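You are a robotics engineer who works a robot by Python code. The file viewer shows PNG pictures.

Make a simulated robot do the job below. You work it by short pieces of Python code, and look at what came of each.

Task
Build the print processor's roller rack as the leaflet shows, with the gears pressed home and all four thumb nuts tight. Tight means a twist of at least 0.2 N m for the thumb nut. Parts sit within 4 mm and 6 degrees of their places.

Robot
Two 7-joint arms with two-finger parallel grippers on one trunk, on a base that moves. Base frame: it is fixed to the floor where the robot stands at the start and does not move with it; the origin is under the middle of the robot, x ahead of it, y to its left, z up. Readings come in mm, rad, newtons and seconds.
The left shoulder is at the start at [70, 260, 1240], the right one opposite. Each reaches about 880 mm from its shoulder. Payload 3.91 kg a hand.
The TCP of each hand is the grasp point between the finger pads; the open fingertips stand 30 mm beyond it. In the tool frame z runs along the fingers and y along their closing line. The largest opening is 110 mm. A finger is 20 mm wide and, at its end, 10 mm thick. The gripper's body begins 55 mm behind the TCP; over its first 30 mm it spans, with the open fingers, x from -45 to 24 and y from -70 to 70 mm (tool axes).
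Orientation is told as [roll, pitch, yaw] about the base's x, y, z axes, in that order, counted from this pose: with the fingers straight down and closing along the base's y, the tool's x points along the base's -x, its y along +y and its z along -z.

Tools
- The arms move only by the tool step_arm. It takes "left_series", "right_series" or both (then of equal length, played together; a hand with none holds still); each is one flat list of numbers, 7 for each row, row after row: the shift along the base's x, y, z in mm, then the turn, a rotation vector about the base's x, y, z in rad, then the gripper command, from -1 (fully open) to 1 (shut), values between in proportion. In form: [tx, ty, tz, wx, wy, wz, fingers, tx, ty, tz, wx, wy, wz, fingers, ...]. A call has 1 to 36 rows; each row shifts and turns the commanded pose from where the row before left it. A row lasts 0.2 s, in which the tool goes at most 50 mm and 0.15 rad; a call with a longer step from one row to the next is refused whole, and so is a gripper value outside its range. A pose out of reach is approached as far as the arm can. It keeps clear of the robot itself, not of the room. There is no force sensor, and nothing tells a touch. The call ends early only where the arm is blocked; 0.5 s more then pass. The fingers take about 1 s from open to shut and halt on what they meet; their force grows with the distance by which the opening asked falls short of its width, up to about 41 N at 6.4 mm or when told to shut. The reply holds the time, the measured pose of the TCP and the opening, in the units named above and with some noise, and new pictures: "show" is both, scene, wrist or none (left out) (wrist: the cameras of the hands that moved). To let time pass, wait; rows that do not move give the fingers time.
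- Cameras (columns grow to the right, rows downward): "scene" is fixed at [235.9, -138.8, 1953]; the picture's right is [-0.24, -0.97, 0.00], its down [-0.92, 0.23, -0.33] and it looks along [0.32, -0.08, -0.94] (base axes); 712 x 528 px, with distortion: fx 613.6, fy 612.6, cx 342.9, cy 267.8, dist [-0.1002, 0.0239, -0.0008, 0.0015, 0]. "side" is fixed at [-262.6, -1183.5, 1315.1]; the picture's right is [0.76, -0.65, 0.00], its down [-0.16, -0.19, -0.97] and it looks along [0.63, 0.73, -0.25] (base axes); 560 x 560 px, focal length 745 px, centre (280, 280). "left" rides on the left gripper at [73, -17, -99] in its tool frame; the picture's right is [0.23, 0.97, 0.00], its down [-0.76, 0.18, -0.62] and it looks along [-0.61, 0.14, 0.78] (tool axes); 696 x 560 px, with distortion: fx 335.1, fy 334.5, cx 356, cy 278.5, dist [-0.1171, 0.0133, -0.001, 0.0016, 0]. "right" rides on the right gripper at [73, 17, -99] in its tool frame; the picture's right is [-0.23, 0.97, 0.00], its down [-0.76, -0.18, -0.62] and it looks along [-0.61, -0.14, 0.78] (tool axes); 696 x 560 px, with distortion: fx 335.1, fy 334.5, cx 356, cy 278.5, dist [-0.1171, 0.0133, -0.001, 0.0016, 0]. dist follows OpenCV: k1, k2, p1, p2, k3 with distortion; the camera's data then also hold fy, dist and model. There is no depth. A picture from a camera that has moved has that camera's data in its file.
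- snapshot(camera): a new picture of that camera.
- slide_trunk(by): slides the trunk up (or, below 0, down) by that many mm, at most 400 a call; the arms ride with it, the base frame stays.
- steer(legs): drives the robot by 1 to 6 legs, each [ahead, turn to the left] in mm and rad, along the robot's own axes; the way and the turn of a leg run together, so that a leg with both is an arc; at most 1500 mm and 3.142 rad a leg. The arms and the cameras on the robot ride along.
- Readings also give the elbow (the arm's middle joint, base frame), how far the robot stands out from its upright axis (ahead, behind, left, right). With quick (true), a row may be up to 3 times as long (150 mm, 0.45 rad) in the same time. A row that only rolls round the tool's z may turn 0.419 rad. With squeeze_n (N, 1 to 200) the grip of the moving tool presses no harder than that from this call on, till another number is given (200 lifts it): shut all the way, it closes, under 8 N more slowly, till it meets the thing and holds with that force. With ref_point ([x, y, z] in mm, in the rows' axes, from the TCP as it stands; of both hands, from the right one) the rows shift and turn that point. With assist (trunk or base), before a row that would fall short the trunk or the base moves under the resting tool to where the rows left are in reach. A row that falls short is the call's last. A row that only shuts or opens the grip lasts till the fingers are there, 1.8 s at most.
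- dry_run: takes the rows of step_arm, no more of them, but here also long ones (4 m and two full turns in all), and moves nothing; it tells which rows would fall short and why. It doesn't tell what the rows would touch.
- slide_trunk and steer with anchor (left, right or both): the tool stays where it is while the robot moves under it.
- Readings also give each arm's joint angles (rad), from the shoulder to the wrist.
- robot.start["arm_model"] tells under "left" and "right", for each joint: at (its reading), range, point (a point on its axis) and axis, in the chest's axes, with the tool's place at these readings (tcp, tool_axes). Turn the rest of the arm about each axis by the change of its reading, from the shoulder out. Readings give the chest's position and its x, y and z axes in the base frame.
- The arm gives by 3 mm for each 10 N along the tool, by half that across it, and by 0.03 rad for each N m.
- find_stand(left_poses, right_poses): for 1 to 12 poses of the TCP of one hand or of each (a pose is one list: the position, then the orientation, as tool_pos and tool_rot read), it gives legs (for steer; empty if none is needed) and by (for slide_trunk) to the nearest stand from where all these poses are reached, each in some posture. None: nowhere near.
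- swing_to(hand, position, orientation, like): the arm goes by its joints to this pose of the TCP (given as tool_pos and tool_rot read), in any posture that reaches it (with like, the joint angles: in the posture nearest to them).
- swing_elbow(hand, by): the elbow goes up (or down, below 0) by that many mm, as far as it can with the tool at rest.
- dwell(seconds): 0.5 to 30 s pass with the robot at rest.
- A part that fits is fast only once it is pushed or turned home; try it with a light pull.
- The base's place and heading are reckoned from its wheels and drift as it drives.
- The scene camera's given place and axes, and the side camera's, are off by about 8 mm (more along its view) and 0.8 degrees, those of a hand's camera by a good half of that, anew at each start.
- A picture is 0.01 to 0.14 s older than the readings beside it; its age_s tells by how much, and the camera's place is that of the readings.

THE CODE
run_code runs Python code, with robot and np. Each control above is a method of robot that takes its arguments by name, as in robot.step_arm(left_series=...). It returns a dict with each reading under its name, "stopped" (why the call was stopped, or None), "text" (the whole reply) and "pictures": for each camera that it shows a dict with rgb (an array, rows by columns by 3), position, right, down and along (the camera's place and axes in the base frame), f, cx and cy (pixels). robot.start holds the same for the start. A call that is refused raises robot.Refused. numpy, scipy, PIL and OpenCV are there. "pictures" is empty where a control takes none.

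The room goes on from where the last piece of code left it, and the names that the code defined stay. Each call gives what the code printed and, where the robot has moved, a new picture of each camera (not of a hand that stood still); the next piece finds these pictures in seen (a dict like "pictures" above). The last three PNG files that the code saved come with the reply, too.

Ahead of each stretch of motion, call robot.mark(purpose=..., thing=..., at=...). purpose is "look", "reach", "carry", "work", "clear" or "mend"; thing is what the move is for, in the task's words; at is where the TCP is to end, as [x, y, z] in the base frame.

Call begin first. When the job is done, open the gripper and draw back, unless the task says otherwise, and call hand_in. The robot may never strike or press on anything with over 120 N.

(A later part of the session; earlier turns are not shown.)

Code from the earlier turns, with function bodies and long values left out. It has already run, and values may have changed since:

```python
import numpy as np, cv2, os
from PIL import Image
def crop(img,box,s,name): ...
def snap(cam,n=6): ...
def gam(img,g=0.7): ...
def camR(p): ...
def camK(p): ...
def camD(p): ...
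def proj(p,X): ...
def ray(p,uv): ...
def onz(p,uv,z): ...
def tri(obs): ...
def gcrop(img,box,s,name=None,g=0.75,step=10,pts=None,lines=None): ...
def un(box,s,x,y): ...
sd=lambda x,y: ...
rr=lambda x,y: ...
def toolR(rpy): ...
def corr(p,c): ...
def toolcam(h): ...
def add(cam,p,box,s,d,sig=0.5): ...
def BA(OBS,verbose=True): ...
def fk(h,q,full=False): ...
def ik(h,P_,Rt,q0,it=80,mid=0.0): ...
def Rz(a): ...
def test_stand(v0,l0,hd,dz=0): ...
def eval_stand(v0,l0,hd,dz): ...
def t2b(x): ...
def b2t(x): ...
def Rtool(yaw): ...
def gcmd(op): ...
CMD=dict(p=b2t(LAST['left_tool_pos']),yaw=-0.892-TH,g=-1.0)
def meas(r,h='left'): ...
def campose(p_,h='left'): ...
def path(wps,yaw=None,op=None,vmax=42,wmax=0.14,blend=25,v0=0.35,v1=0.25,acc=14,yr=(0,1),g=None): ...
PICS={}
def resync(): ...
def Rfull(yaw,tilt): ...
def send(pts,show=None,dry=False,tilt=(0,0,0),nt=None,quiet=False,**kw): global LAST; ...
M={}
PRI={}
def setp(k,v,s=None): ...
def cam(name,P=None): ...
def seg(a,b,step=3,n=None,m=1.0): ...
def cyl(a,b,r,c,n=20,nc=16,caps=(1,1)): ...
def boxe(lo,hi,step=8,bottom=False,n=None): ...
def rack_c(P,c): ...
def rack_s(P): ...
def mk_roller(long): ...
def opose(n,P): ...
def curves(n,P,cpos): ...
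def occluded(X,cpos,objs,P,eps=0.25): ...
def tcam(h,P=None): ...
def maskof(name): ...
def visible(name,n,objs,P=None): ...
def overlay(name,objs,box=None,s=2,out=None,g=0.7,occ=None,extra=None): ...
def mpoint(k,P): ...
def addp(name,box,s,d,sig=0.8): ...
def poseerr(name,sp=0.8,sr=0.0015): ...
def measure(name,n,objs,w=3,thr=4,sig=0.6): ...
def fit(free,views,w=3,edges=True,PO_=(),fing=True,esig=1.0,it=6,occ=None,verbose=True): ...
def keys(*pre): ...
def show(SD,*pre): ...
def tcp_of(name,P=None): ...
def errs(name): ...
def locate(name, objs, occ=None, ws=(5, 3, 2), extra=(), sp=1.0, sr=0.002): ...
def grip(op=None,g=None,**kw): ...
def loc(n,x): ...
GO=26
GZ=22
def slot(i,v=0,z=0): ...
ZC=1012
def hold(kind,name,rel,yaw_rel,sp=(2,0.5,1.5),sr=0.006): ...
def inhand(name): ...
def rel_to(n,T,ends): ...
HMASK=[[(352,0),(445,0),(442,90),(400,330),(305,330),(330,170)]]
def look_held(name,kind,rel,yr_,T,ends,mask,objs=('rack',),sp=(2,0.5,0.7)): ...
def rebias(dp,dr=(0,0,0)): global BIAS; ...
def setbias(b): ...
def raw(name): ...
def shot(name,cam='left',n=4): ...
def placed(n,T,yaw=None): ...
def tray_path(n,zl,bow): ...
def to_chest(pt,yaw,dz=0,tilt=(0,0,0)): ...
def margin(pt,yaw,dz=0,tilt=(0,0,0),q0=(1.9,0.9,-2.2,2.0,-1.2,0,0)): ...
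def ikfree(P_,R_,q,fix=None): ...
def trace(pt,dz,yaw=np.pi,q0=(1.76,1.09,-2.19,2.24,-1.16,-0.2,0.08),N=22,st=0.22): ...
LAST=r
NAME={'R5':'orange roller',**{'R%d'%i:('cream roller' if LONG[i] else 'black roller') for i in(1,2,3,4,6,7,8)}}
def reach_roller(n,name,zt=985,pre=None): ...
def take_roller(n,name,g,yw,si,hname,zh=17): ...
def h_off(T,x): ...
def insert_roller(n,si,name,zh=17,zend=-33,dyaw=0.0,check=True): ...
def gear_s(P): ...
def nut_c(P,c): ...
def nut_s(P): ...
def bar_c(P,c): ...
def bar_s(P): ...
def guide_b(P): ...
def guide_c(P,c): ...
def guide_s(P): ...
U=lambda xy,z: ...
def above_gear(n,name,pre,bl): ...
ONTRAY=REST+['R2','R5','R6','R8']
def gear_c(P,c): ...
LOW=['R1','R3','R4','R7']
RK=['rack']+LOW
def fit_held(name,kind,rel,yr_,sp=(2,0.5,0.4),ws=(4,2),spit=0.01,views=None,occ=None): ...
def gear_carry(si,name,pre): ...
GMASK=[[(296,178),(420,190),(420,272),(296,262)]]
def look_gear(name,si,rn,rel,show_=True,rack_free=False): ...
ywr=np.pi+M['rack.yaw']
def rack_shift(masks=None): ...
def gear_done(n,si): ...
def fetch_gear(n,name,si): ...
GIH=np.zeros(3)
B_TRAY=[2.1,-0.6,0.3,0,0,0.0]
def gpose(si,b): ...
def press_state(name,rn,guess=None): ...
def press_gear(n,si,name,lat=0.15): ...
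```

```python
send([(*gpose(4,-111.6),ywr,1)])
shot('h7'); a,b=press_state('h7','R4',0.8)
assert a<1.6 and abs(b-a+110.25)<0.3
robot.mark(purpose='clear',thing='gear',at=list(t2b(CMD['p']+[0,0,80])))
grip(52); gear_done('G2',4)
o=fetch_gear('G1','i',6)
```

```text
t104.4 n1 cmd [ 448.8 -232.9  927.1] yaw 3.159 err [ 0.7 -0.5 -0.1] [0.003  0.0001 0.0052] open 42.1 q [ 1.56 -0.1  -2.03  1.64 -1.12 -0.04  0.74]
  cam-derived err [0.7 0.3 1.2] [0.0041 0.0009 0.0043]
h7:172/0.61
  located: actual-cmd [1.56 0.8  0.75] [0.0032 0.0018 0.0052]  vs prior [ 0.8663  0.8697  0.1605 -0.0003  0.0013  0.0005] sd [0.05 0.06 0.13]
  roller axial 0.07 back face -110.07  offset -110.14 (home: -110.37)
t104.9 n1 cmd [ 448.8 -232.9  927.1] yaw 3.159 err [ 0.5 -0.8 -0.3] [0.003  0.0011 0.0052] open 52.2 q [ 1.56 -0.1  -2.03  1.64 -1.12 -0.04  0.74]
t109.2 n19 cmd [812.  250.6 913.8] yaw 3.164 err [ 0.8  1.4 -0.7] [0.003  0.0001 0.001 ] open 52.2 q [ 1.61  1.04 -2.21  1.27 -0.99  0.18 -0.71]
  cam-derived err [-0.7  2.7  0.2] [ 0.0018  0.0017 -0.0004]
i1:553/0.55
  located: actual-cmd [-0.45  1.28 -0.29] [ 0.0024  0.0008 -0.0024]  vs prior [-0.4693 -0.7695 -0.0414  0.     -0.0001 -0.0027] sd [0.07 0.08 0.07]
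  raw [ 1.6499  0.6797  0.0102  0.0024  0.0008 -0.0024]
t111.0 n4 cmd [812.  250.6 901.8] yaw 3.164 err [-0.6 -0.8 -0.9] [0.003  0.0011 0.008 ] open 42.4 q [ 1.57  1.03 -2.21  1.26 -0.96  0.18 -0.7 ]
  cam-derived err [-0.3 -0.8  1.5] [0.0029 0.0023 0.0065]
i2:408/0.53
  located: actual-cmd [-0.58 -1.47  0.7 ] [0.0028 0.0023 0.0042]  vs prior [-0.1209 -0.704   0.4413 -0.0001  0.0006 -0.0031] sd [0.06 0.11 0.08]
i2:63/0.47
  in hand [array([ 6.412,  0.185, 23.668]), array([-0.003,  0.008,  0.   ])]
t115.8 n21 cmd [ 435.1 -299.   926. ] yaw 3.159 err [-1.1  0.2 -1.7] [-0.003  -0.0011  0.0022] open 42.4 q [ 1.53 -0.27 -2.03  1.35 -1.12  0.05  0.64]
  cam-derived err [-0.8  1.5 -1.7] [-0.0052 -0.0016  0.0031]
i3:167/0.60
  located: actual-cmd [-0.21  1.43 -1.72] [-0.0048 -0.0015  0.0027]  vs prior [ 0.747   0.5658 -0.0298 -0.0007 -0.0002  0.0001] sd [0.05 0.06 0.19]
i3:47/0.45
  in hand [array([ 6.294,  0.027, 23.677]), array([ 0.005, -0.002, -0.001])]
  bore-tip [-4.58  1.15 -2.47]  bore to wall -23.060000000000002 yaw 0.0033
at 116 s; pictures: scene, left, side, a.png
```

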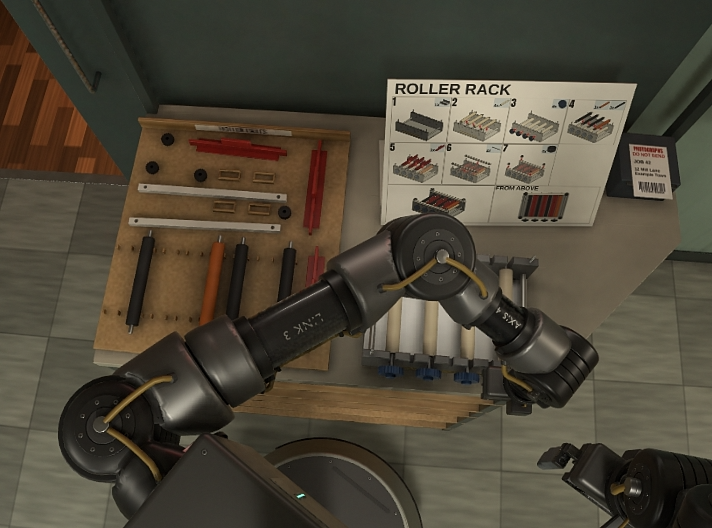

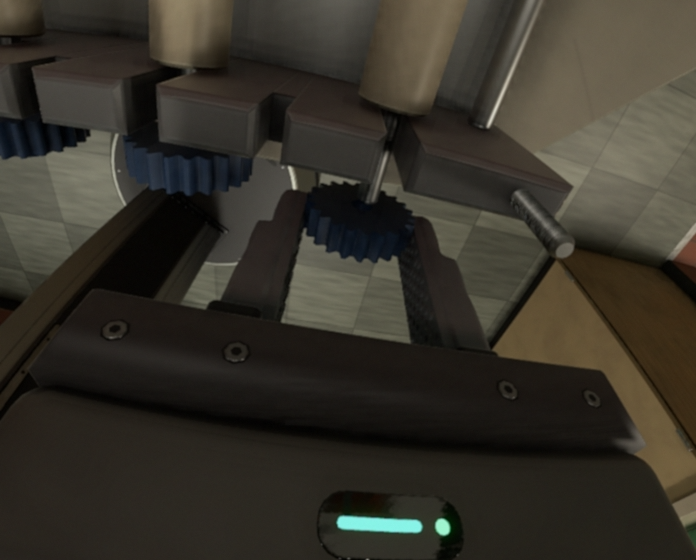

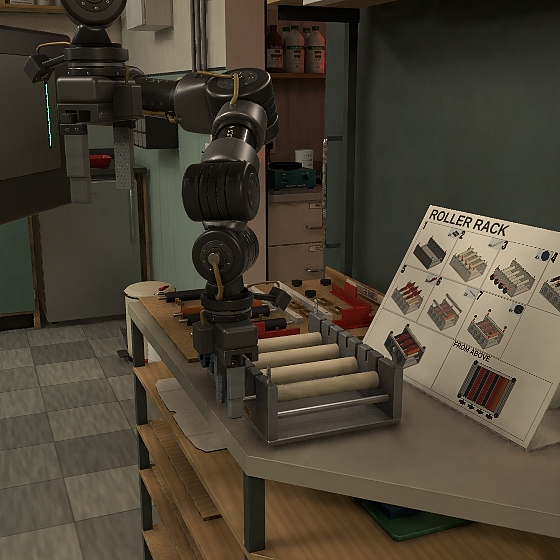

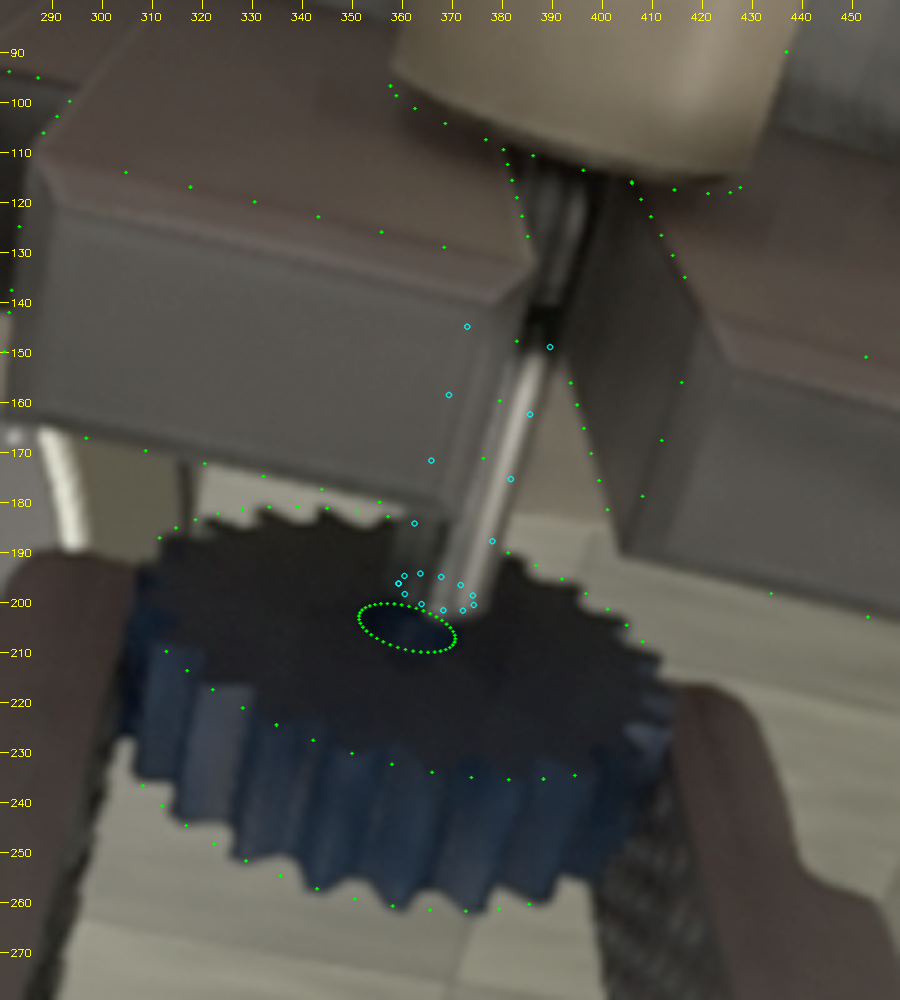

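```python
a,b=press_gear('G1',6,'i',lat=0.45)
```

```text
t117.0 n4 cmd [ 444.4 -298.9  926.8] yaw 3.159 err [-0.4 -2.9  0.5] [-0.003  -0.0011  0.0022] open 42.4 q [ 1.54 -0.26 -2.03  1.33 -1.12  0.07  0.62]
  cam-derived err [-1.2  0.1  0.5] [-0.0036 -0.0001  0.0042]
i4:126/0.61
  located: actual-cmd [ 0.   -0.22  0.63] [-0.0031  0.0004  0.0033]  vs prior [0.7771 1.1434 0.1527 0.0002 0.001  0.0002] sd [0.07 0.07 0.2 ]
  roller axial -0.44 back face -115.51  offset -115.07 (home: -110.37)
t118.0 n4 cmd [ 456.9 -298.7  926.8] yaw 3.159 err [-6.2 -2.   0.3] [-0.0001  0.006  -0.0008] open 42.4 q [ 1.54 -0.25 -2.04  1.31 -1.11  0.09  0.59]
  cam-derived err [-5.1  0.3  1.6] [-0.0009  0.0049  0.0001]
i5:122/0.56
  located: actual-cmd [-5.   -0.49  1.05] [-0.0005  0.0062 -0.0006]  vs prior [ 0.6506  0.3616  0.1161 -0.      0.0008 -0.0002] sd [0.07 0.07 0.18]
  roller axial 1.91 back face -108.16  offset -110.07 (home: -110.37)
t118.7 n2 cmd [ 449.6 -298.8  926.8] yaw 3.159 err [ 0.7 -0.9  0.5] [-0.002  -0.      0.0002] open 42.4 q [ 1.54 -0.26 -2.04  1.32 -1.12  0.08  0.6 ]
  cam-derived err [-0.4 -0.3  1.5] [0.0011 0.0001 0.0023]
i6:125/0.54
  located: actual-cmd [ 1.2  -0.16  0.72] [-0.0004  0.0006  0.0021]  vs prior [ 1.0433  0.4247 -0.2748  0.0001  0.0006  0.0008] sd [0.07 0.07 0.2 ]
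  roller axial 1.14 back face -109.12  offset -110.26 (home: -110.37)
at 119 s; pictures: scene, left, side, b.png
```

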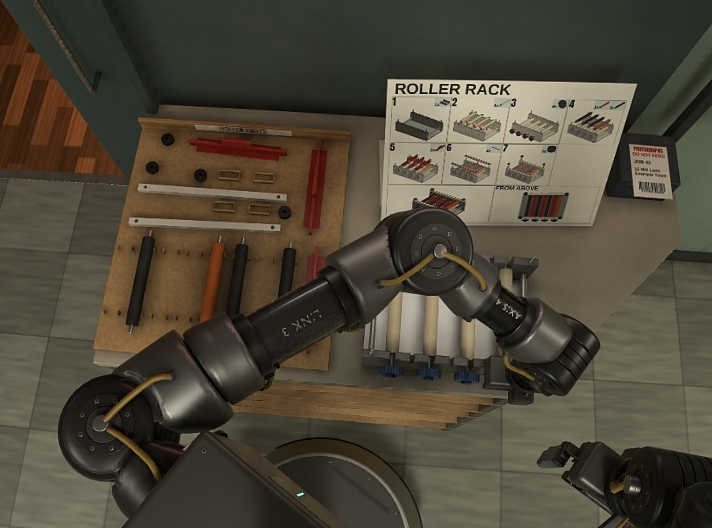

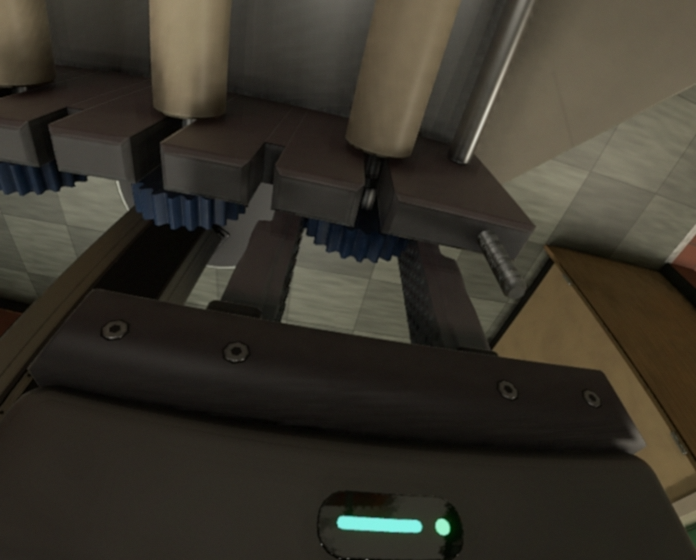

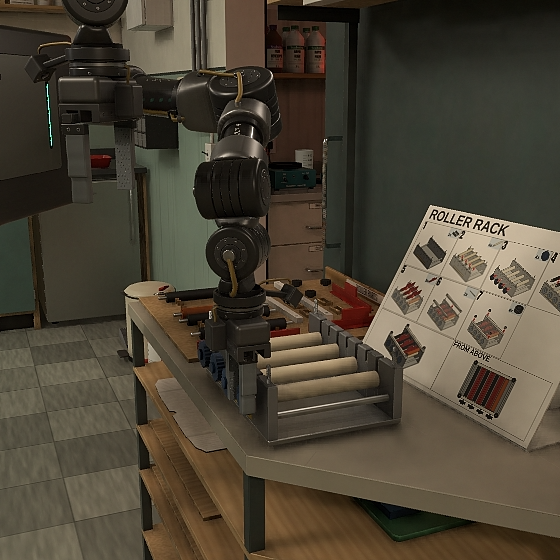

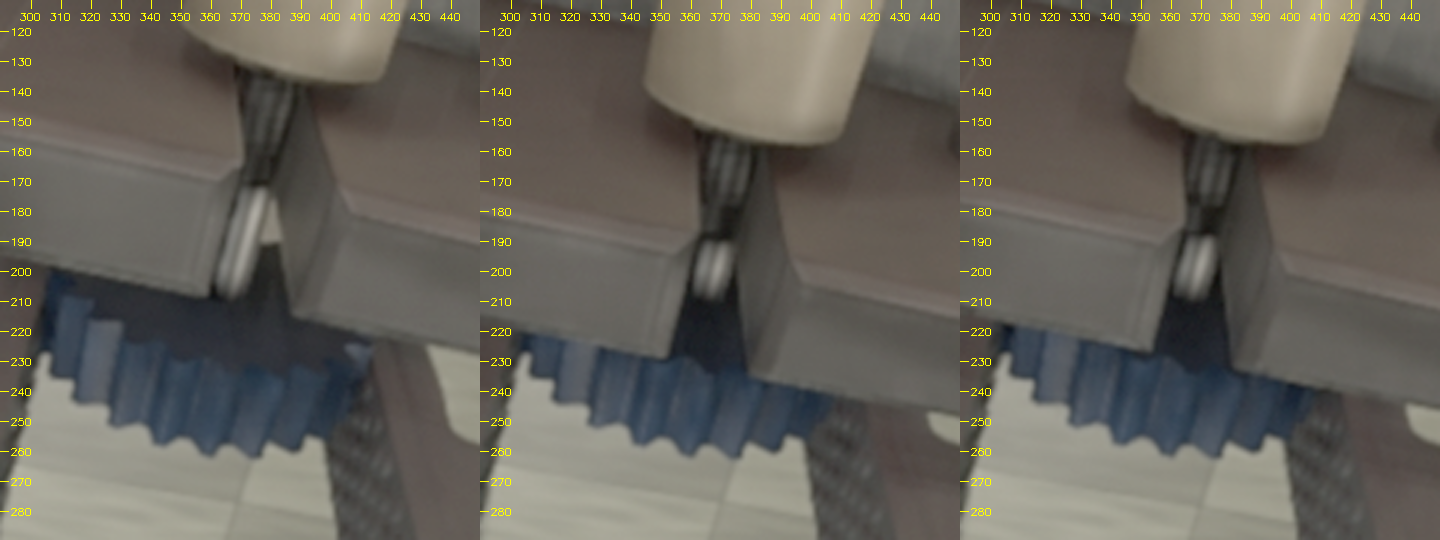

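```python
robot.mark(purpose='clear',thing='gear',at=list(t2b(CMD['p']+[0,0,80])))
grip(52); gear_done('G1',6)
for n,si in zip(LOW,(0,2,4,6)): placed(n,slot(si,0.3,-33))
def reach_roller(n,name,zt=990,pre=None,keep=0):
    g=loc(n,(GO,0,GZ)); yw=np.pi+M[n+'.yaw']
    robot.mark(purpose='reach',thing=NAME[n],at=list(t2b(g)))
    setbias(B_TRAY); c=CMD['p'].copy()
    w=pre if pre is not None else [[c[0],c[1],zt]]
    bl=[25]+[80]*(len(w)-1)+[80,30]
    pts=path(w+[[g[0]+10,g[1]-min(130,(g[1]-c[1])*0.4),985],[g[0],g[1],950],g],yaw=yw,op=36,blend=bl,yr=(0.1,0.8))
    pts=[p_[:4]+((CMD['g'],) if i<keep else (p_[4],)) for i,p_ in enumerate(pts)]
    send(pts)
    shot(name); near=[k for k in ONTRAY if k[0] in 'RD' and abs(M[k+'.l']-g[1])<150 and M[k+'.v']<650]
    locate(name,near,occ=ONTRAY,ws=(8,4,2)); print('  raw',raw(name)); return g,yw
B_TRAY=[2.0,0.3,0.3,0,0,0.001]; B_RACK=[2.0,-0.2,0.8,0,0,0.001]
c=CMD['p'].copy()
g,yw=reach_roller('R5','j1',pre=[[c[0]-3,c[1],1008],[580,-150,1005]],keep=4)
take_roller('R5','j1',g,yw,6,'j2')
```

```text
t119.5 n1 cmd [ 449.6 -298.8  926.8] yaw 3.159 err [-0.5 -1.3 -0.1] [-0.002  -0.      0.0002] open 52.1 q [ 1.54 -0.26 -2.04  1.32 -1.12  0.08  0.6 ]
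t124.0 n19 cmd [604.7 243.1 891. ] yaw 3.162 err [-1.7 -1.9  0.1] [ 0.0041 -0.0029  0.0076] open 36.5 q [ 1.54  1.31 -2.22  2.09 -0.96 -0.33 -0.3 ]
  cam-derived err [0.9 0.4 0.7] [ 0.0034 -0.0026  0.0071]
j1:126/0.20
  located: actual-cmd [-0.96 -0.31  0.7 ] [ 0.0009 -0.0029  0.0082]  vs prior [-0.5646  0.4119  0.2994 -0.0029 -0.0002  0.0009] sd [0.09 0.09 0.09]
  raw [ 1.0365 -0.0109  0.995   0.0009 -0.0029  0.0092]
t124.6 n2 cmd [604.7 243.1 891. ] yaw 3.162 err [ 0.  -1.4  0.4] [ 0.003  -0.0019 -0.0014] open 23.1 q [ 1.54  1.31 -2.22  2.09 -0.96 -0.33 -0.32]
t128.5 n17 cmd [ 598.1 -296.1  975. ] yaw 3.159 err [-0.7 -1.5 -0.2] [ 0.0011 -0.004   0.0012] open 23.1 q [ 1.63 -0.15 -2.06  1.01 -1.17  0.31  0.21]
  cam-derived err [-0.2 -0.1  1.1] [ 0.0006 -0.0046  0.0015]
j2:89/0.33
  located: actual-cmd [0.62 0.18 0.71] [ 0.0011 -0.0045  0.001 ]  vs prior [ 1.0919  0.9812  0.2639  0.0003 -0.0002 -0.0003] sd [0.1  0.15 0.33]
j2:31/0.16
  in hand [array([-26.333,   0.297,  21.966]), array([-0.001, -0.006,  0.001])]
   end (95, 0, 0) off [95.39 -0.14 17.48]
   end (-95, 0, 0) off [-94.61  -0.12  17.78]
  raw [ 2.622  -0.0179  1.5147  0.0011 -0.0045  0.002 ]
at 129 s; pictures: scene, left, side, a.png
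```

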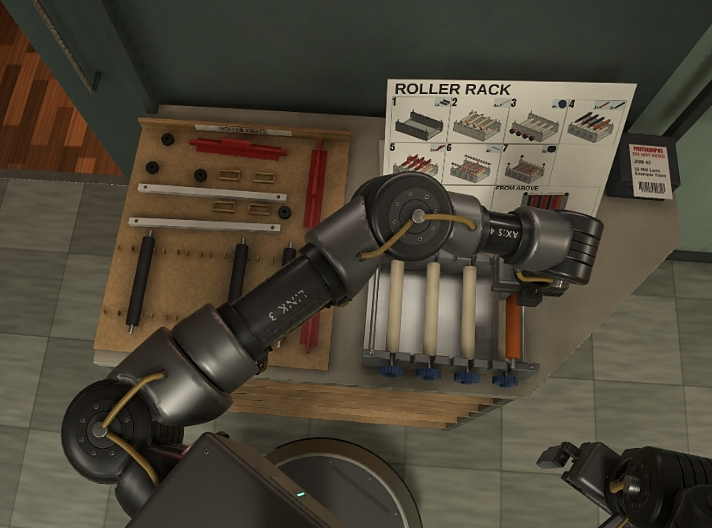

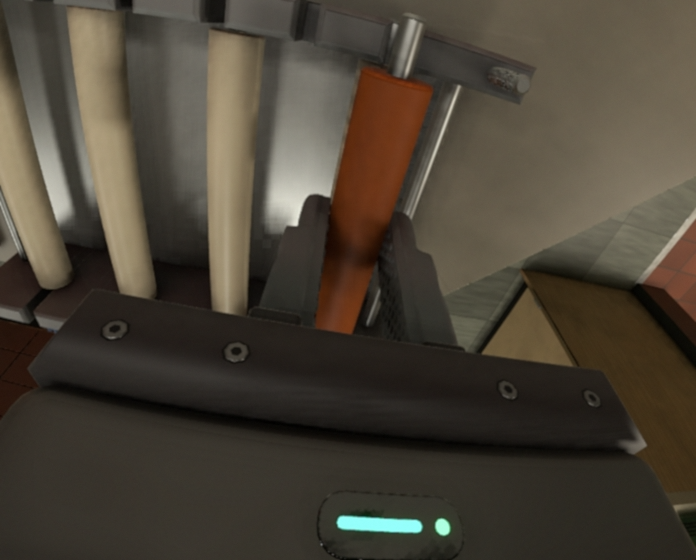

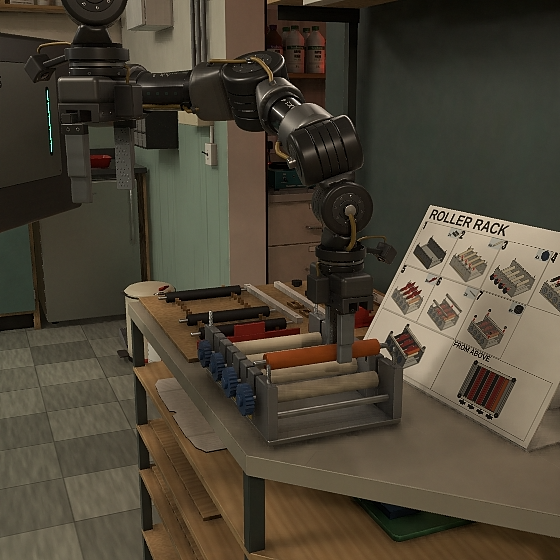

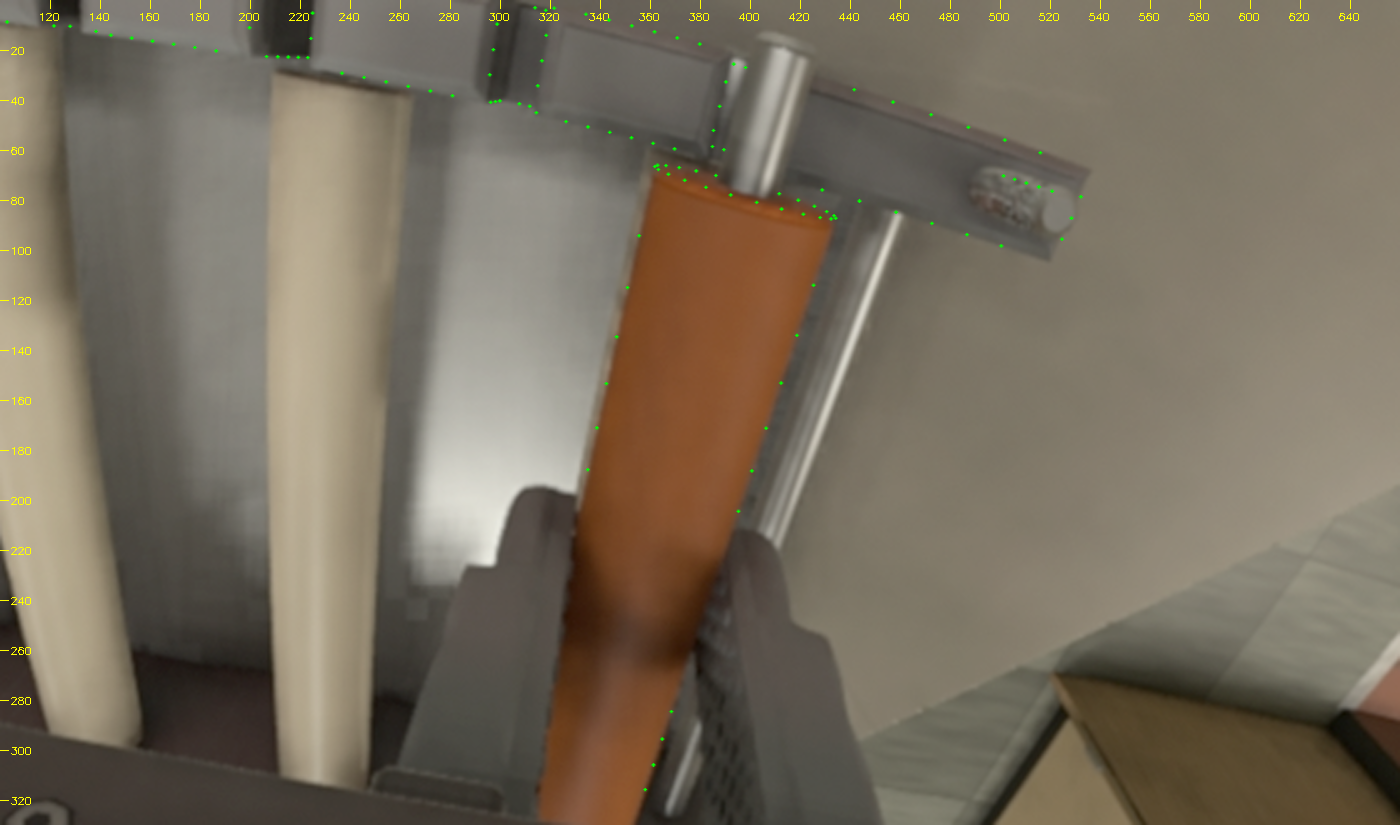

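```python
UP=[]
def insert_upper(n,si,name,dyaw=0.0):
    ywr=np.pi+M['rack.yaw']; o=h_off(slot(si,0,17),(GO,0,0)); assert np.abs(o).max()<4,o
    rebias(o,(0,0,dyaw)); f=lambda z:(*slot(si,GO,z+GZ),ywr,1)
    send([f(13),f(7),f(1),f(-5),f(-9)])
    shot(name); look_held(name,n,(-GO,0,-GZ),np.pi,slot(si),[(95,0,0),(-95,0,0)],HMASK)
    o=h_off(slot(si,0,-9),(0,0,0)); assert abs(o[2])<2.2 and abs(M['H.pit'])<0.012 and abs(o[1])<1.5,o
    robot.mark(purpose='clear',thing=NAME[n],at=list(t2b(CMD['p']+[0,0,45])))
    grip(36); placed(n,slot(si,0,-9)); ONTRAY.remove(n); UP.append(n)
insert_upper('R5',6,'j3')
g,yw=reach_roller('R6','k1',zt=992)
take_roller('R6','k1',g,yw,4,'k2')
```

```text
t129.8 n5 cmd [ 598.1 -296.1  949. ] yaw 3.159 err [-0.8  0.1 -0.8] [ 0.001  -0.002   0.0012] open 23.1 q [ 1.58 -0.16 -2.08  0.97 -1.14  0.29  0.19]
  cam-derived err [-0.5  0.9  1. ] [ 0.0022 -0.0009  0.0011]
j3:66/0.34
  located: actual-cmd [-0.47  0.64 -0.08] [ 0.0016 -0.0012  0.0011]  vs prior [ 0.1466  0.1167 -0.1979  0.      0.0002 -0.    ] sd [0.07 0.17 0.44]
j3:32/0.19
  in hand [array([-26.282,   0.201,  21.906]), array([-0.002, -0.003,  0.   ])]
   end (95, 0, 0) off [94.29  0.55 -9.14]
   end (-95, 0, 0) off [-95.71   0.36  -8.89]
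t130.6 n1 cmd [ 598.1 -296.1  949. ] yaw 3.159 err [-1.2 -0.4 -1.8] [ 0.001  -0.001   0.0072] open 36.0 q [ 1.58 -0.16 -2.08  0.97 -1.14  0.29  0.19]
t134.3 n16 cmd [605.9 196.8 891. ] yaw 3.164 err [-0.9 -0.6  0.4] [ 0.001  -0.002   0.0025] open 36.0 q [ 1.45  1.18 -2.12  2.08 -1.   -0.35 -0.18]
  cam-derived err [-0.3  1.1  1.1] [ 0.0017 -0.0016 -0.0004]
k1:145/0.44
  located: actual-cmd [-0.24  0.01  0.63] [ 0.0012 -0.0011  0.0022]  vs prior [ 0.3179 -0.2464 -0.1136 -0.0002  0.0007  0.0012] sd [0.11 0.1  0.26]
  raw [ 1.7617  0.3072  0.9304  0.0012 -0.0011  0.0032]
t134.9 n2 cmd [605.9 196.8 891. ] yaw 3.164 err [-0.4 -0.7  0.2] [ 0.0021 -0.0019  0.0085] open 22.9 q [ 1.45  1.18 -2.12  2.08 -1.   -0.35 -0.18]
t138.2 n14 cmd [ 596.9 -230.3  975. ] yaw 3.159 err [ 1.2  1.2 -2.6] [-0.003   0.0009  0.0032] open 22.8 q [ 1.62  0.07 -1.98  1.36 -1.18  0.13  0.31]
  cam-derived err [ 0.6  3.3 -1.2] [-0.0042  0.0002  0.0052]
k2:112/0.33
  located: actual-cmd [ 1.31  2.05 -1.08] [-0.0043  0.0005  0.0026]  vs prior [ 0.4056 -0.2237  0.7995 -0.0007 -0.0001 -0.0016] sd [0.09 0.14 0.28]
k2:34/0.39
  in hand [array([-25.916,   0.167,  22.275]), array([ 0.004, -0.001,  0.007])]
   end (95, 0, 0) off [96.41  1.25 15.54]
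   end (-95, 0, 0) off [-93.58   2.14  15.77]
  raw [ 3.3064  1.8469 -0.2834 -0.0043  0.0005  0.0036]
at 138 s; pictures: scene, left, side, a.png
```

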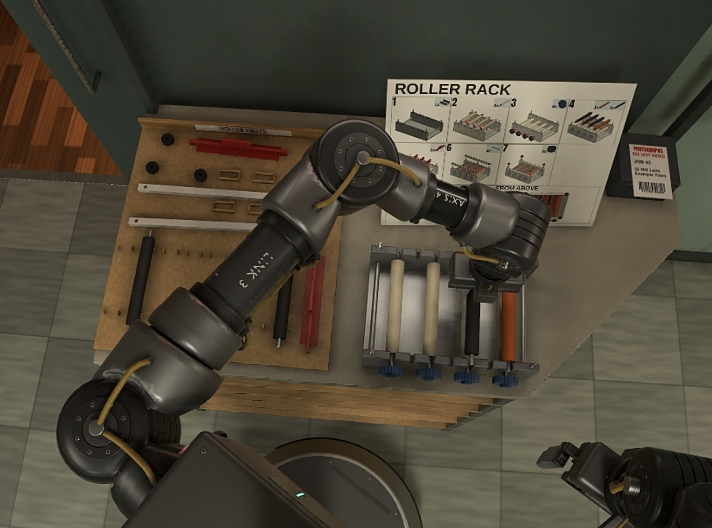

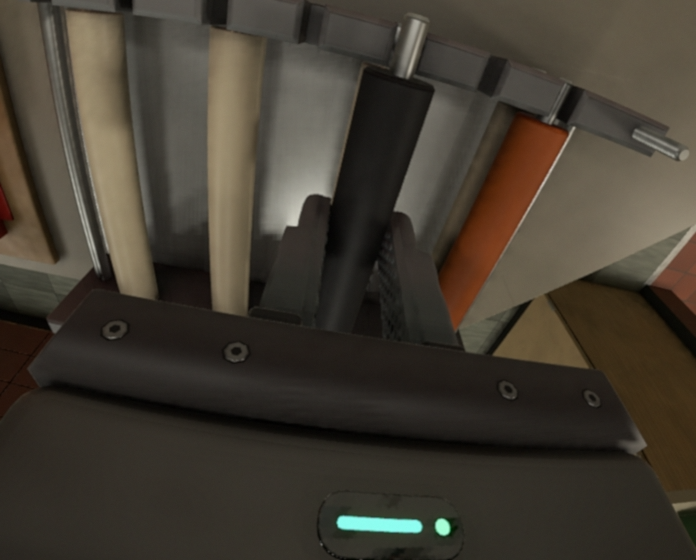

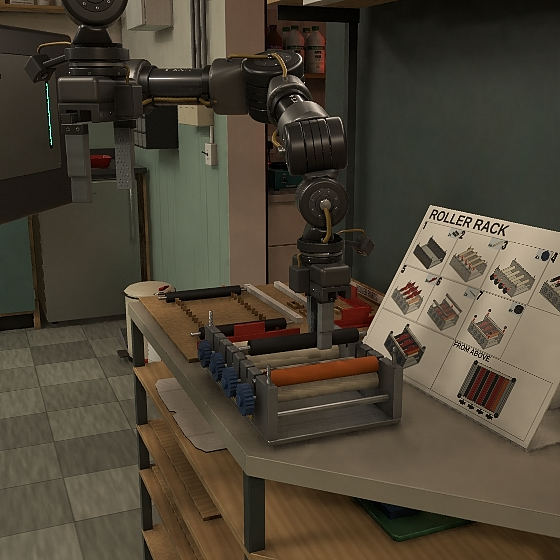

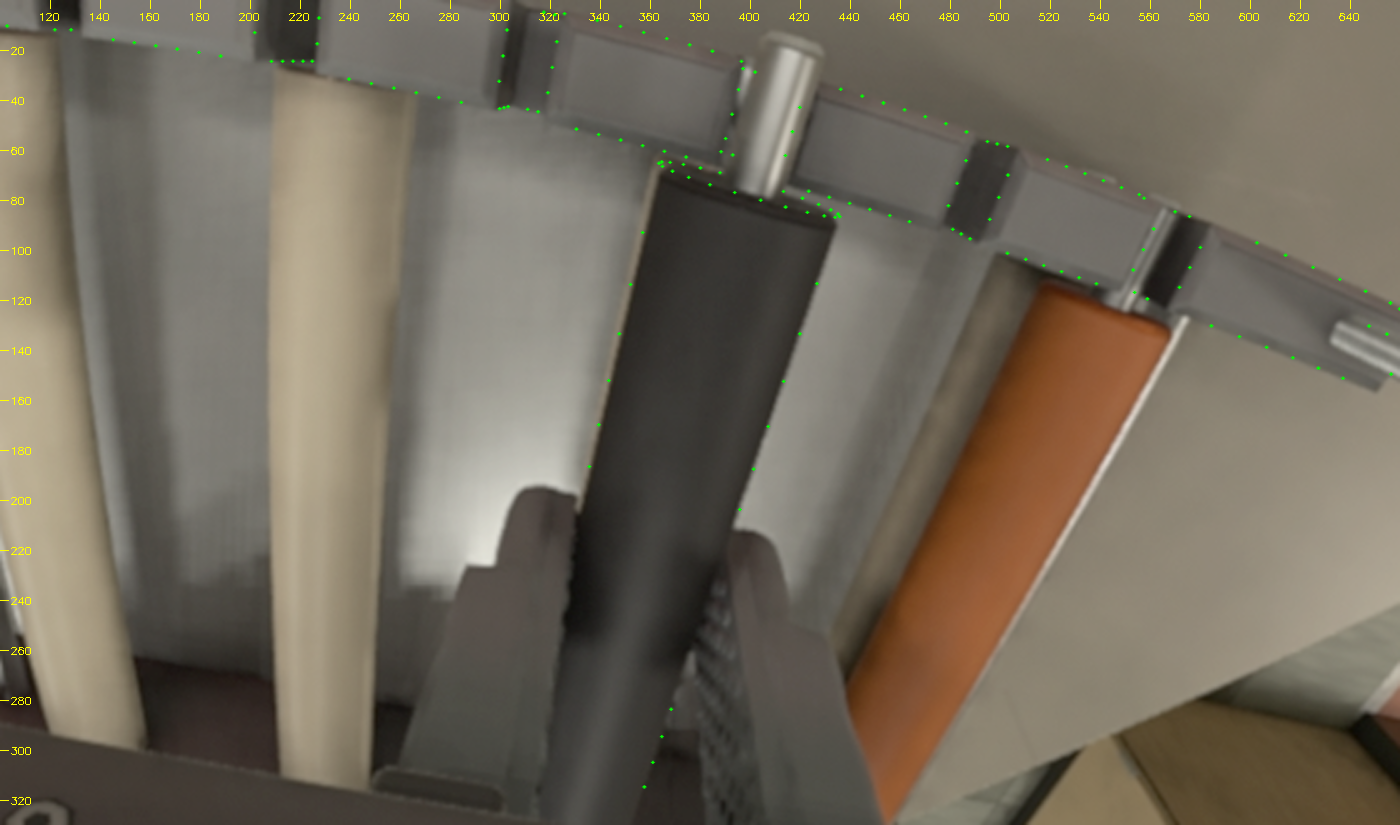

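```python
M['H.v']-=0.4
insert_upper('R6',4,'k3',dyaw=-0.001)
g,yw=reach_roller('R2','m1',zt=992)
take_roller('R2','m1',g,yw,2,'m2')
```

```text
t139.6 n5 cmd [ 596.9 -230.3  949. ] yaw 3.159 err [-1.5 -0.7 -0.2] [ 0.0001 -0.003   0.0082] open 22.8 q [ 1.57  0.05 -2.    1.32 -1.16  0.1   0.3 ]
  cam-derived err [-1.8 -0.2  0.9] [-0.0001  0.0001  0.0071]
k3:88/0.39
  located: actual-cmd [-1.14 -0.18  1.22] [-0.0006 -0.002   0.0073]  vs prior [ 0.4842  0.2765  0.8434 -0.0006 -0.0006 -0.0003] sd [0.06 0.14 0.23]
k3:27/0.36
  in hand [array([-26.303,   0.267,  22.242]), array([ 0.001, -0.002,  0.005])]
   end (95, 0, 0) off [93.6  -0.45 -8.1 ]
   end (-95, 0, 0) off [-96.4   -0.82  -8.05]
t140.4 n1 cmd [ 596.9 -230.3  949. ] yaw 3.159 err [-3.4 -2.1 -0.6] [ 0.002  -0.001   0.0062] open 36.5 q [ 1.57  0.05 -2.    1.32 -1.16  0.1   0.3 ]
t145.3 n19 cmd [602.  380.7 891. ] yaw 3.164 err [-0.8 -0.4  0.2] [ 0.0001 -0.003   0.0041] open 36.5 q [ 1.61  1.66 -2.29  1.92 -0.92 -0.22 -0.8 ]
  cam-derived err [-0.4  1.7  1.1] [ 0.0004 -0.0015  0.0005]
m1:36/0.23
  located: actual-cmd [-0.4   0.1   0.99] [ 0.0002 -0.0021  0.0028]  vs prior [ 0.2294 -0.5631  0.3756 -0.0001  0.0001  0.0006] sd [0.13 0.14 0.67]
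  raw [ 1.5987  0.4016  1.2859  0.0002 -0.0021  0.0038]
t146.0 n2 cmd [602.  380.7 891. ] yaw 3.164 err [ 0.3 -0.1 -1.1] [ 0.0001 -0.003   0.0021] open 23.2 q [ 1.6   1.65 -2.3   1.92 -0.91 -0.22 -0.8 ]
t150.5 n17 cmd [ 595.7 -164.4  975. ] yaw 3.159 err [-1.4  1.  -1.4] [ 0.0001 -0.003   0.0082] open 23.2 q [ 1.63  0.25 -1.95  1.64 -1.2   0.03  0.39]
  cam-derived err [-1.   1.7 -0.4] [ 0.0004 -0.0022  0.0077]
m2:105/0.39
  located: actual-cmd [-0.95  1.06 -0.43] [-0.0003 -0.0027  0.0067]  vs prior [ 0.2629 -0.3029  0.4829 -0.0005 -0.0002 -0.0012] sd [0.11 0.14 0.25]
m2:32/0.29
  in hand [array([-26.763,   0.449,  21.95 ]), array([ 0.   , -0.005,  0.002])]
   end (95, 0, 0) off [93.37  0.87 16.31]
   end (-95, 0, 0) off [-96.63   0.02  16.78]
  raw [ 1.0473  0.8637  0.3717 -0.0003 -0.0027  0.0077]
at 151 s; pictures: scene, left, side, a.png
```

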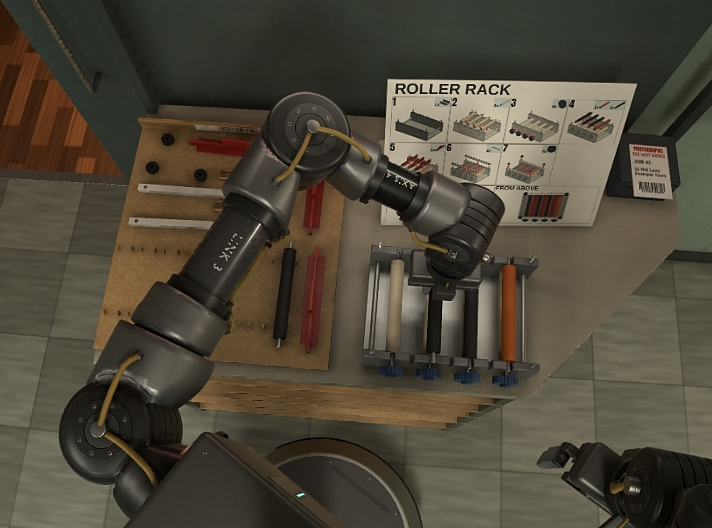

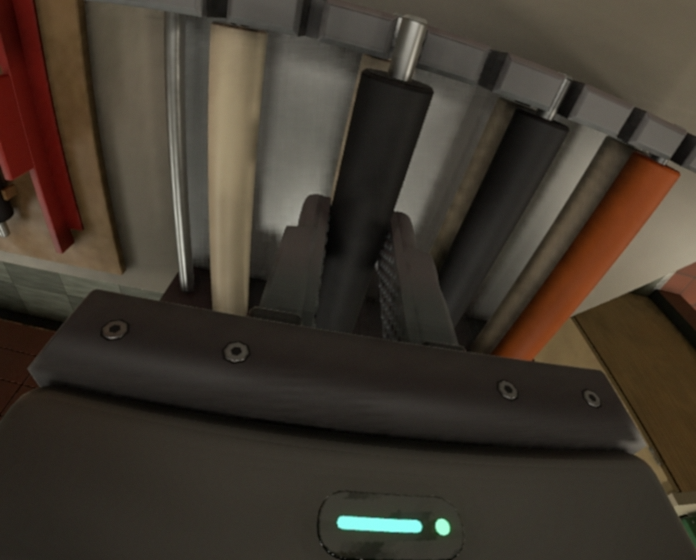

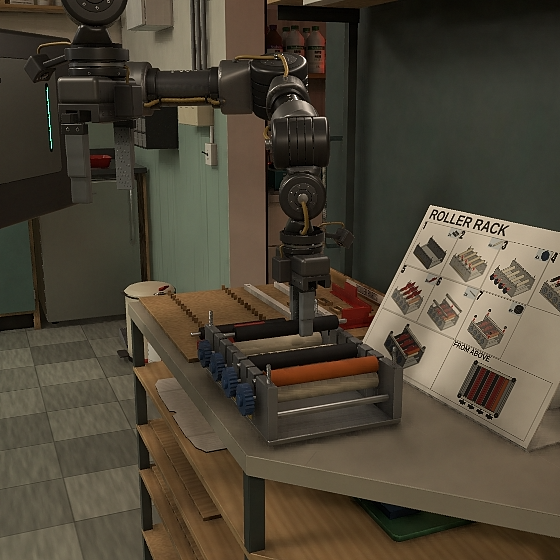

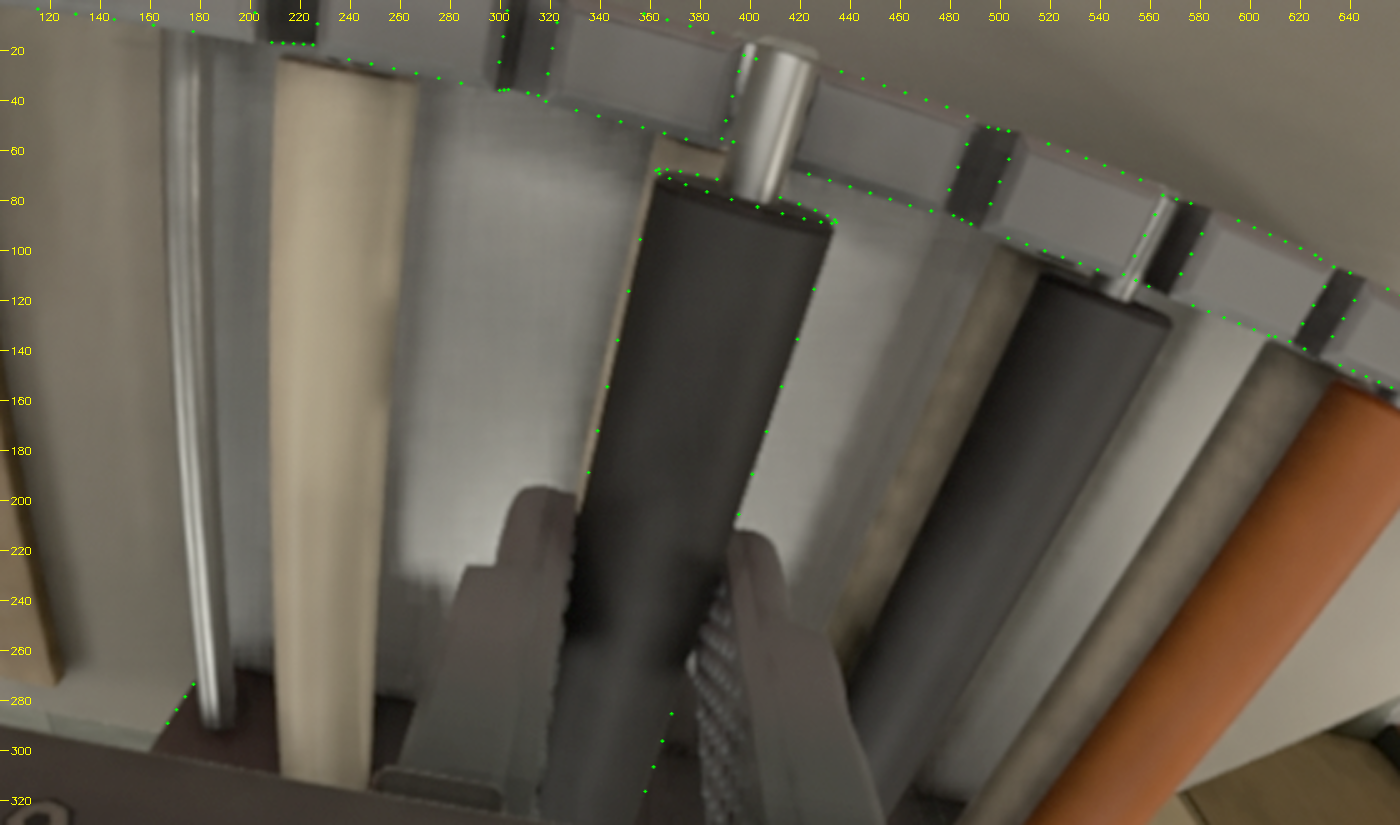

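```python
GAIN=np.array([0.65,0.8,0.7])
def insert_upper(n,si,name,dyaw=0.0):
    ywr=np.pi+M['rack.yaw']; o=h_off(slot(si,0,17),(GO,0,0)); assert np.abs(o).max()<4,o
    rebias(o*GAIN,(0,0,dyaw)); f=lambda z:(*slot(si,GO,z+GZ),ywr,1)
    send([f(13),f(7),f(1),f(-5),f(-9)])
    shot(name); look_held(name,n,(-GO,0,-GZ),np.pi,slot(si),[(95,0,0),(-95,0,0)],HMASK)
    o=h_off(slot(si,0,-9),(0,0,0)); assert abs(o[2])<2.2 and abs(M['H.pit'])<0.012 and abs(o[1])<1.5,o
    robot.mark(purpose='clear',thing=NAME[n],at=list(t2b(CMD['p']+[0,0,45])))
    grip(36); placed(n,slot(si,0,-9)); ONTRAY.remove(n); UP.append(n)
M['H.v']-=0.4
insert_upper('R2',2,'m3',dyaw=0.003)
B_RACK=[1.9,0.3,0.6,0,0,0.002]
def reach_near(n,name):
    g=loc(n,(GO,0,GZ)); yw=np.pi+M[n+'.yaw']; robot.mark(purpose='reach',thing=NAME[n],at=list(t2b(g))); setbias(B_TRAY); c=CMD['p'].copy()
    send(path([[c[0],c[1],992],[g[0],g[1],975],g],yaw=yw,op=36,blend=[25,45],yr=(0.1,0.8)))
    shot(name); locate(name,[n,'D3'],occ=ONTRAY,ws=(8,4,2)); print('  raw',raw(name)); return g,yw
g,yw=reach_near('R8','n1')
def take_roller2(n,name,g,yw,si,hname,zh=17):
    e=errs(name); assert np.abs(e[0]).max()<4
    rebias(e[0]*GAIN); send([(*g,yw,1.0),(*g,yw,1.0)]); assert 21.5<LAST['left_opening']<24.5
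    h=slot(si,GO,zh+GZ); robot.mark(purpose='carry',thing=NAME[n],at=list(t2b(slot(si,GO,-9+GZ)))); setbias(B_RACK); c=CMD['p']
    send(path([[c[0],c[1],ZC],[h[0],h[1],ZC],h],yaw=np.pi+M['rack.yaw'],blend=[70,22])); shot(hname)
    look_held(hname,n,(-GO,0,-GZ),np.pi,slot(si),[(95,0,0),(-95,0,0)],HMASK); print('  raw',raw(hname))
    overlay(hname,['rack','H'],(100,0,660,330),2.5,'a.png')
take_roller2('R8','n1',g,yw,0,'n2')
```

```text
t152.0 n5 cmd [ 595.7 -164.4  949. ] yaw 3.159 err [ 1.5 -0.3 -1.1] [ 0.001  -0.002   0.0012] open 23.2 q [ 1.58  0.24 -1.97  1.6  -1.17  0.    0.36]
  cam-derived err [1.8 2.1 0.1] [ 0.0016 -0.0032 -0.0011]
m3:93/0.38
  located: actual-cmd [1.19 0.35 0.65] [ 0.0003 -0.0027 -0.0008]  vs prior [-0.4628 -0.5556  1.1548 -0.001  -0.0001 -0.0008] sd [0.06 0.11 0.22]
m3:25/0.23
  in hand [array([-26.139,   0.444,  21.95 ]), array([-0.   , -0.003,  0.002])]
   end (95, 0, 0) off [96.11 -0.36 -8.36]
   end (-95, 0, 0) off [-93.89   0.19  -8.39]
t153.1 n1 cmd [ 595.7 -164.4  949. ] yaw 3.159 err [ 0.9  0.  -0.7] [ 0.001  -0.002   0.0012] open 36.1 q [ 1.58  0.24 -1.97  1.6  -1.17  0.    0.36]
t155.8 n11 cmd [608.1 105.  891. ] yaw 3.164 err [-0.3  1.   0.4] [ 0.002  -0.0019  0.0042] open 36.1 q [ 1.5   0.91 -2.13  2.05 -1.03 -0.32  0.08]
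  cam-derived err [-0.6  1.   0.7] [-0.     -0.0029  0.0036]
n1:42/0.19
  located: actual-cmd [-0.93  1.08  1.09] [ 0.001  -0.0026  0.0039]  vs prior [-0.4594  0.0619  0.5781 -0.0001 -0.0001 -0.    ] sd [0.14 0.12 0.44]
  raw [ 1.066   1.3779  1.3926  0.001  -0.0026  0.0049]
t156.4 n2 cmd [608.1 105.  891. ] yaw 3.164 err [-1.2 -0.1 -0.6] [ 0.002  -0.0019  0.0042] open 23.0 q [ 1.5   0.91 -2.13  2.05 -1.03 -0.31  0.07]
t158.9 n10 cmd [594.6 -98.5 975. ] yaw 3.159 err [-1.3 -0.1 -1.7] [ 0.002  -0.002   0.0072] open 23.0 q [ 1.66  0.4  -2.    1.85 -1.18 -0.04  0.44]
  cam-derived err [-1.1  0.6 -1.3] [-0.0001 -0.0038  0.0072]
n2:84/0.45
  located: actual-cmd [-0.3   0.8  -0.78] [ 0.0007 -0.0031  0.0061]  vs prior [ 0.902   0.5469  0.7351 -0.0002 -0.0003 -0.0011] sd [0.13 0.21 0.35]
n2:32/0.20
  in hand [array([-25.528,   0.355,  22.107]), array([-0.001, -0.005,  0.003])]
   end (95, 0, 0) off [95.26  0.59 15.85]
   end (-95, 0, 0) off [-94.74   0.02  16.21]
  raw [ 1.6032  1.0954 -0.1793  0.0007 -0.0031  0.0081]
at 159 s; pictures: scene, left, side, a.png
```

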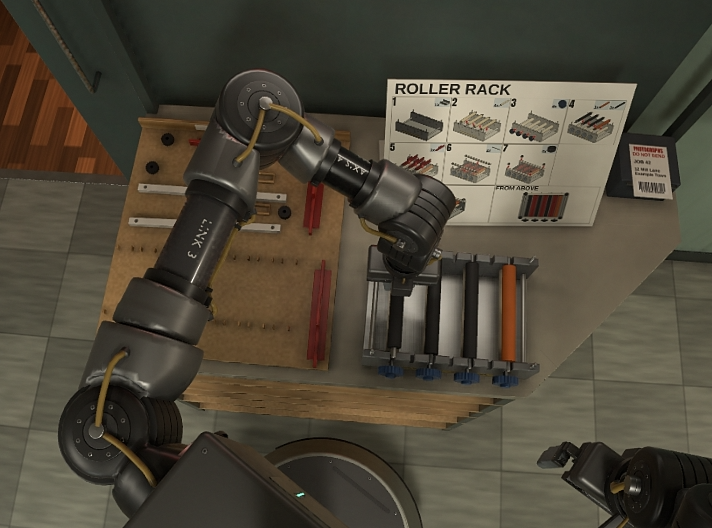

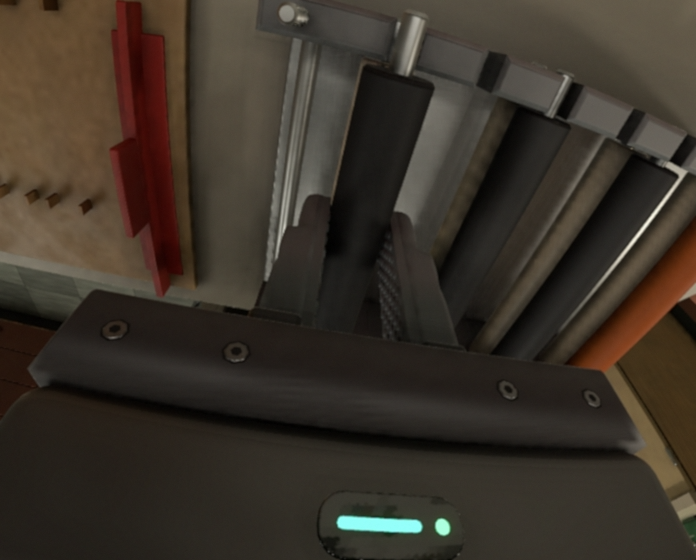

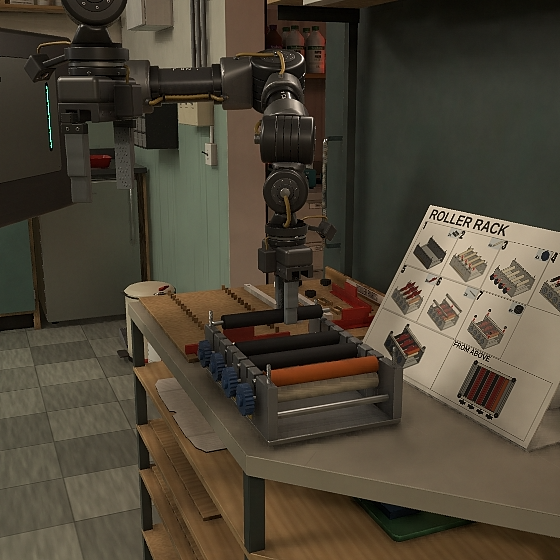

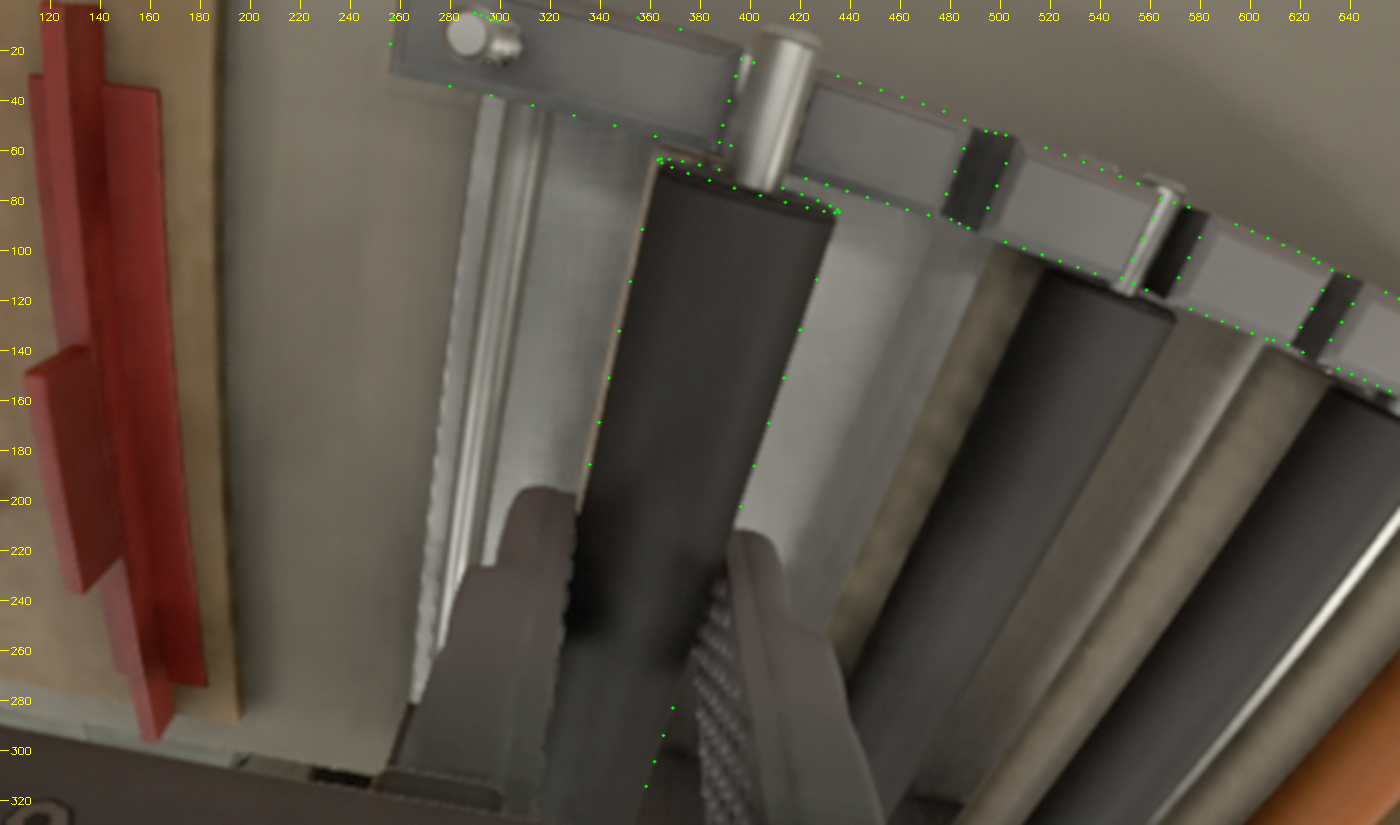

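```python
a=overlay('n1',['D3','R8'],(0,0,696,400),1.5); b=overlay('m3',['D3'],(0,0,696,400),1.5)
Image.fromarray(np.vstack([b,a])).save('a.png')
shot('n2s','scene',6); shot('n2d','side',6)
overlay('n2s',['D3','D2'],(270,200,380,390),5,'b.png'); overlay('n2d',['D3'],(150,290,330,400),7,'c.png')
```

```text
at 159 s; pictures: a.png, b.png, c.png
```

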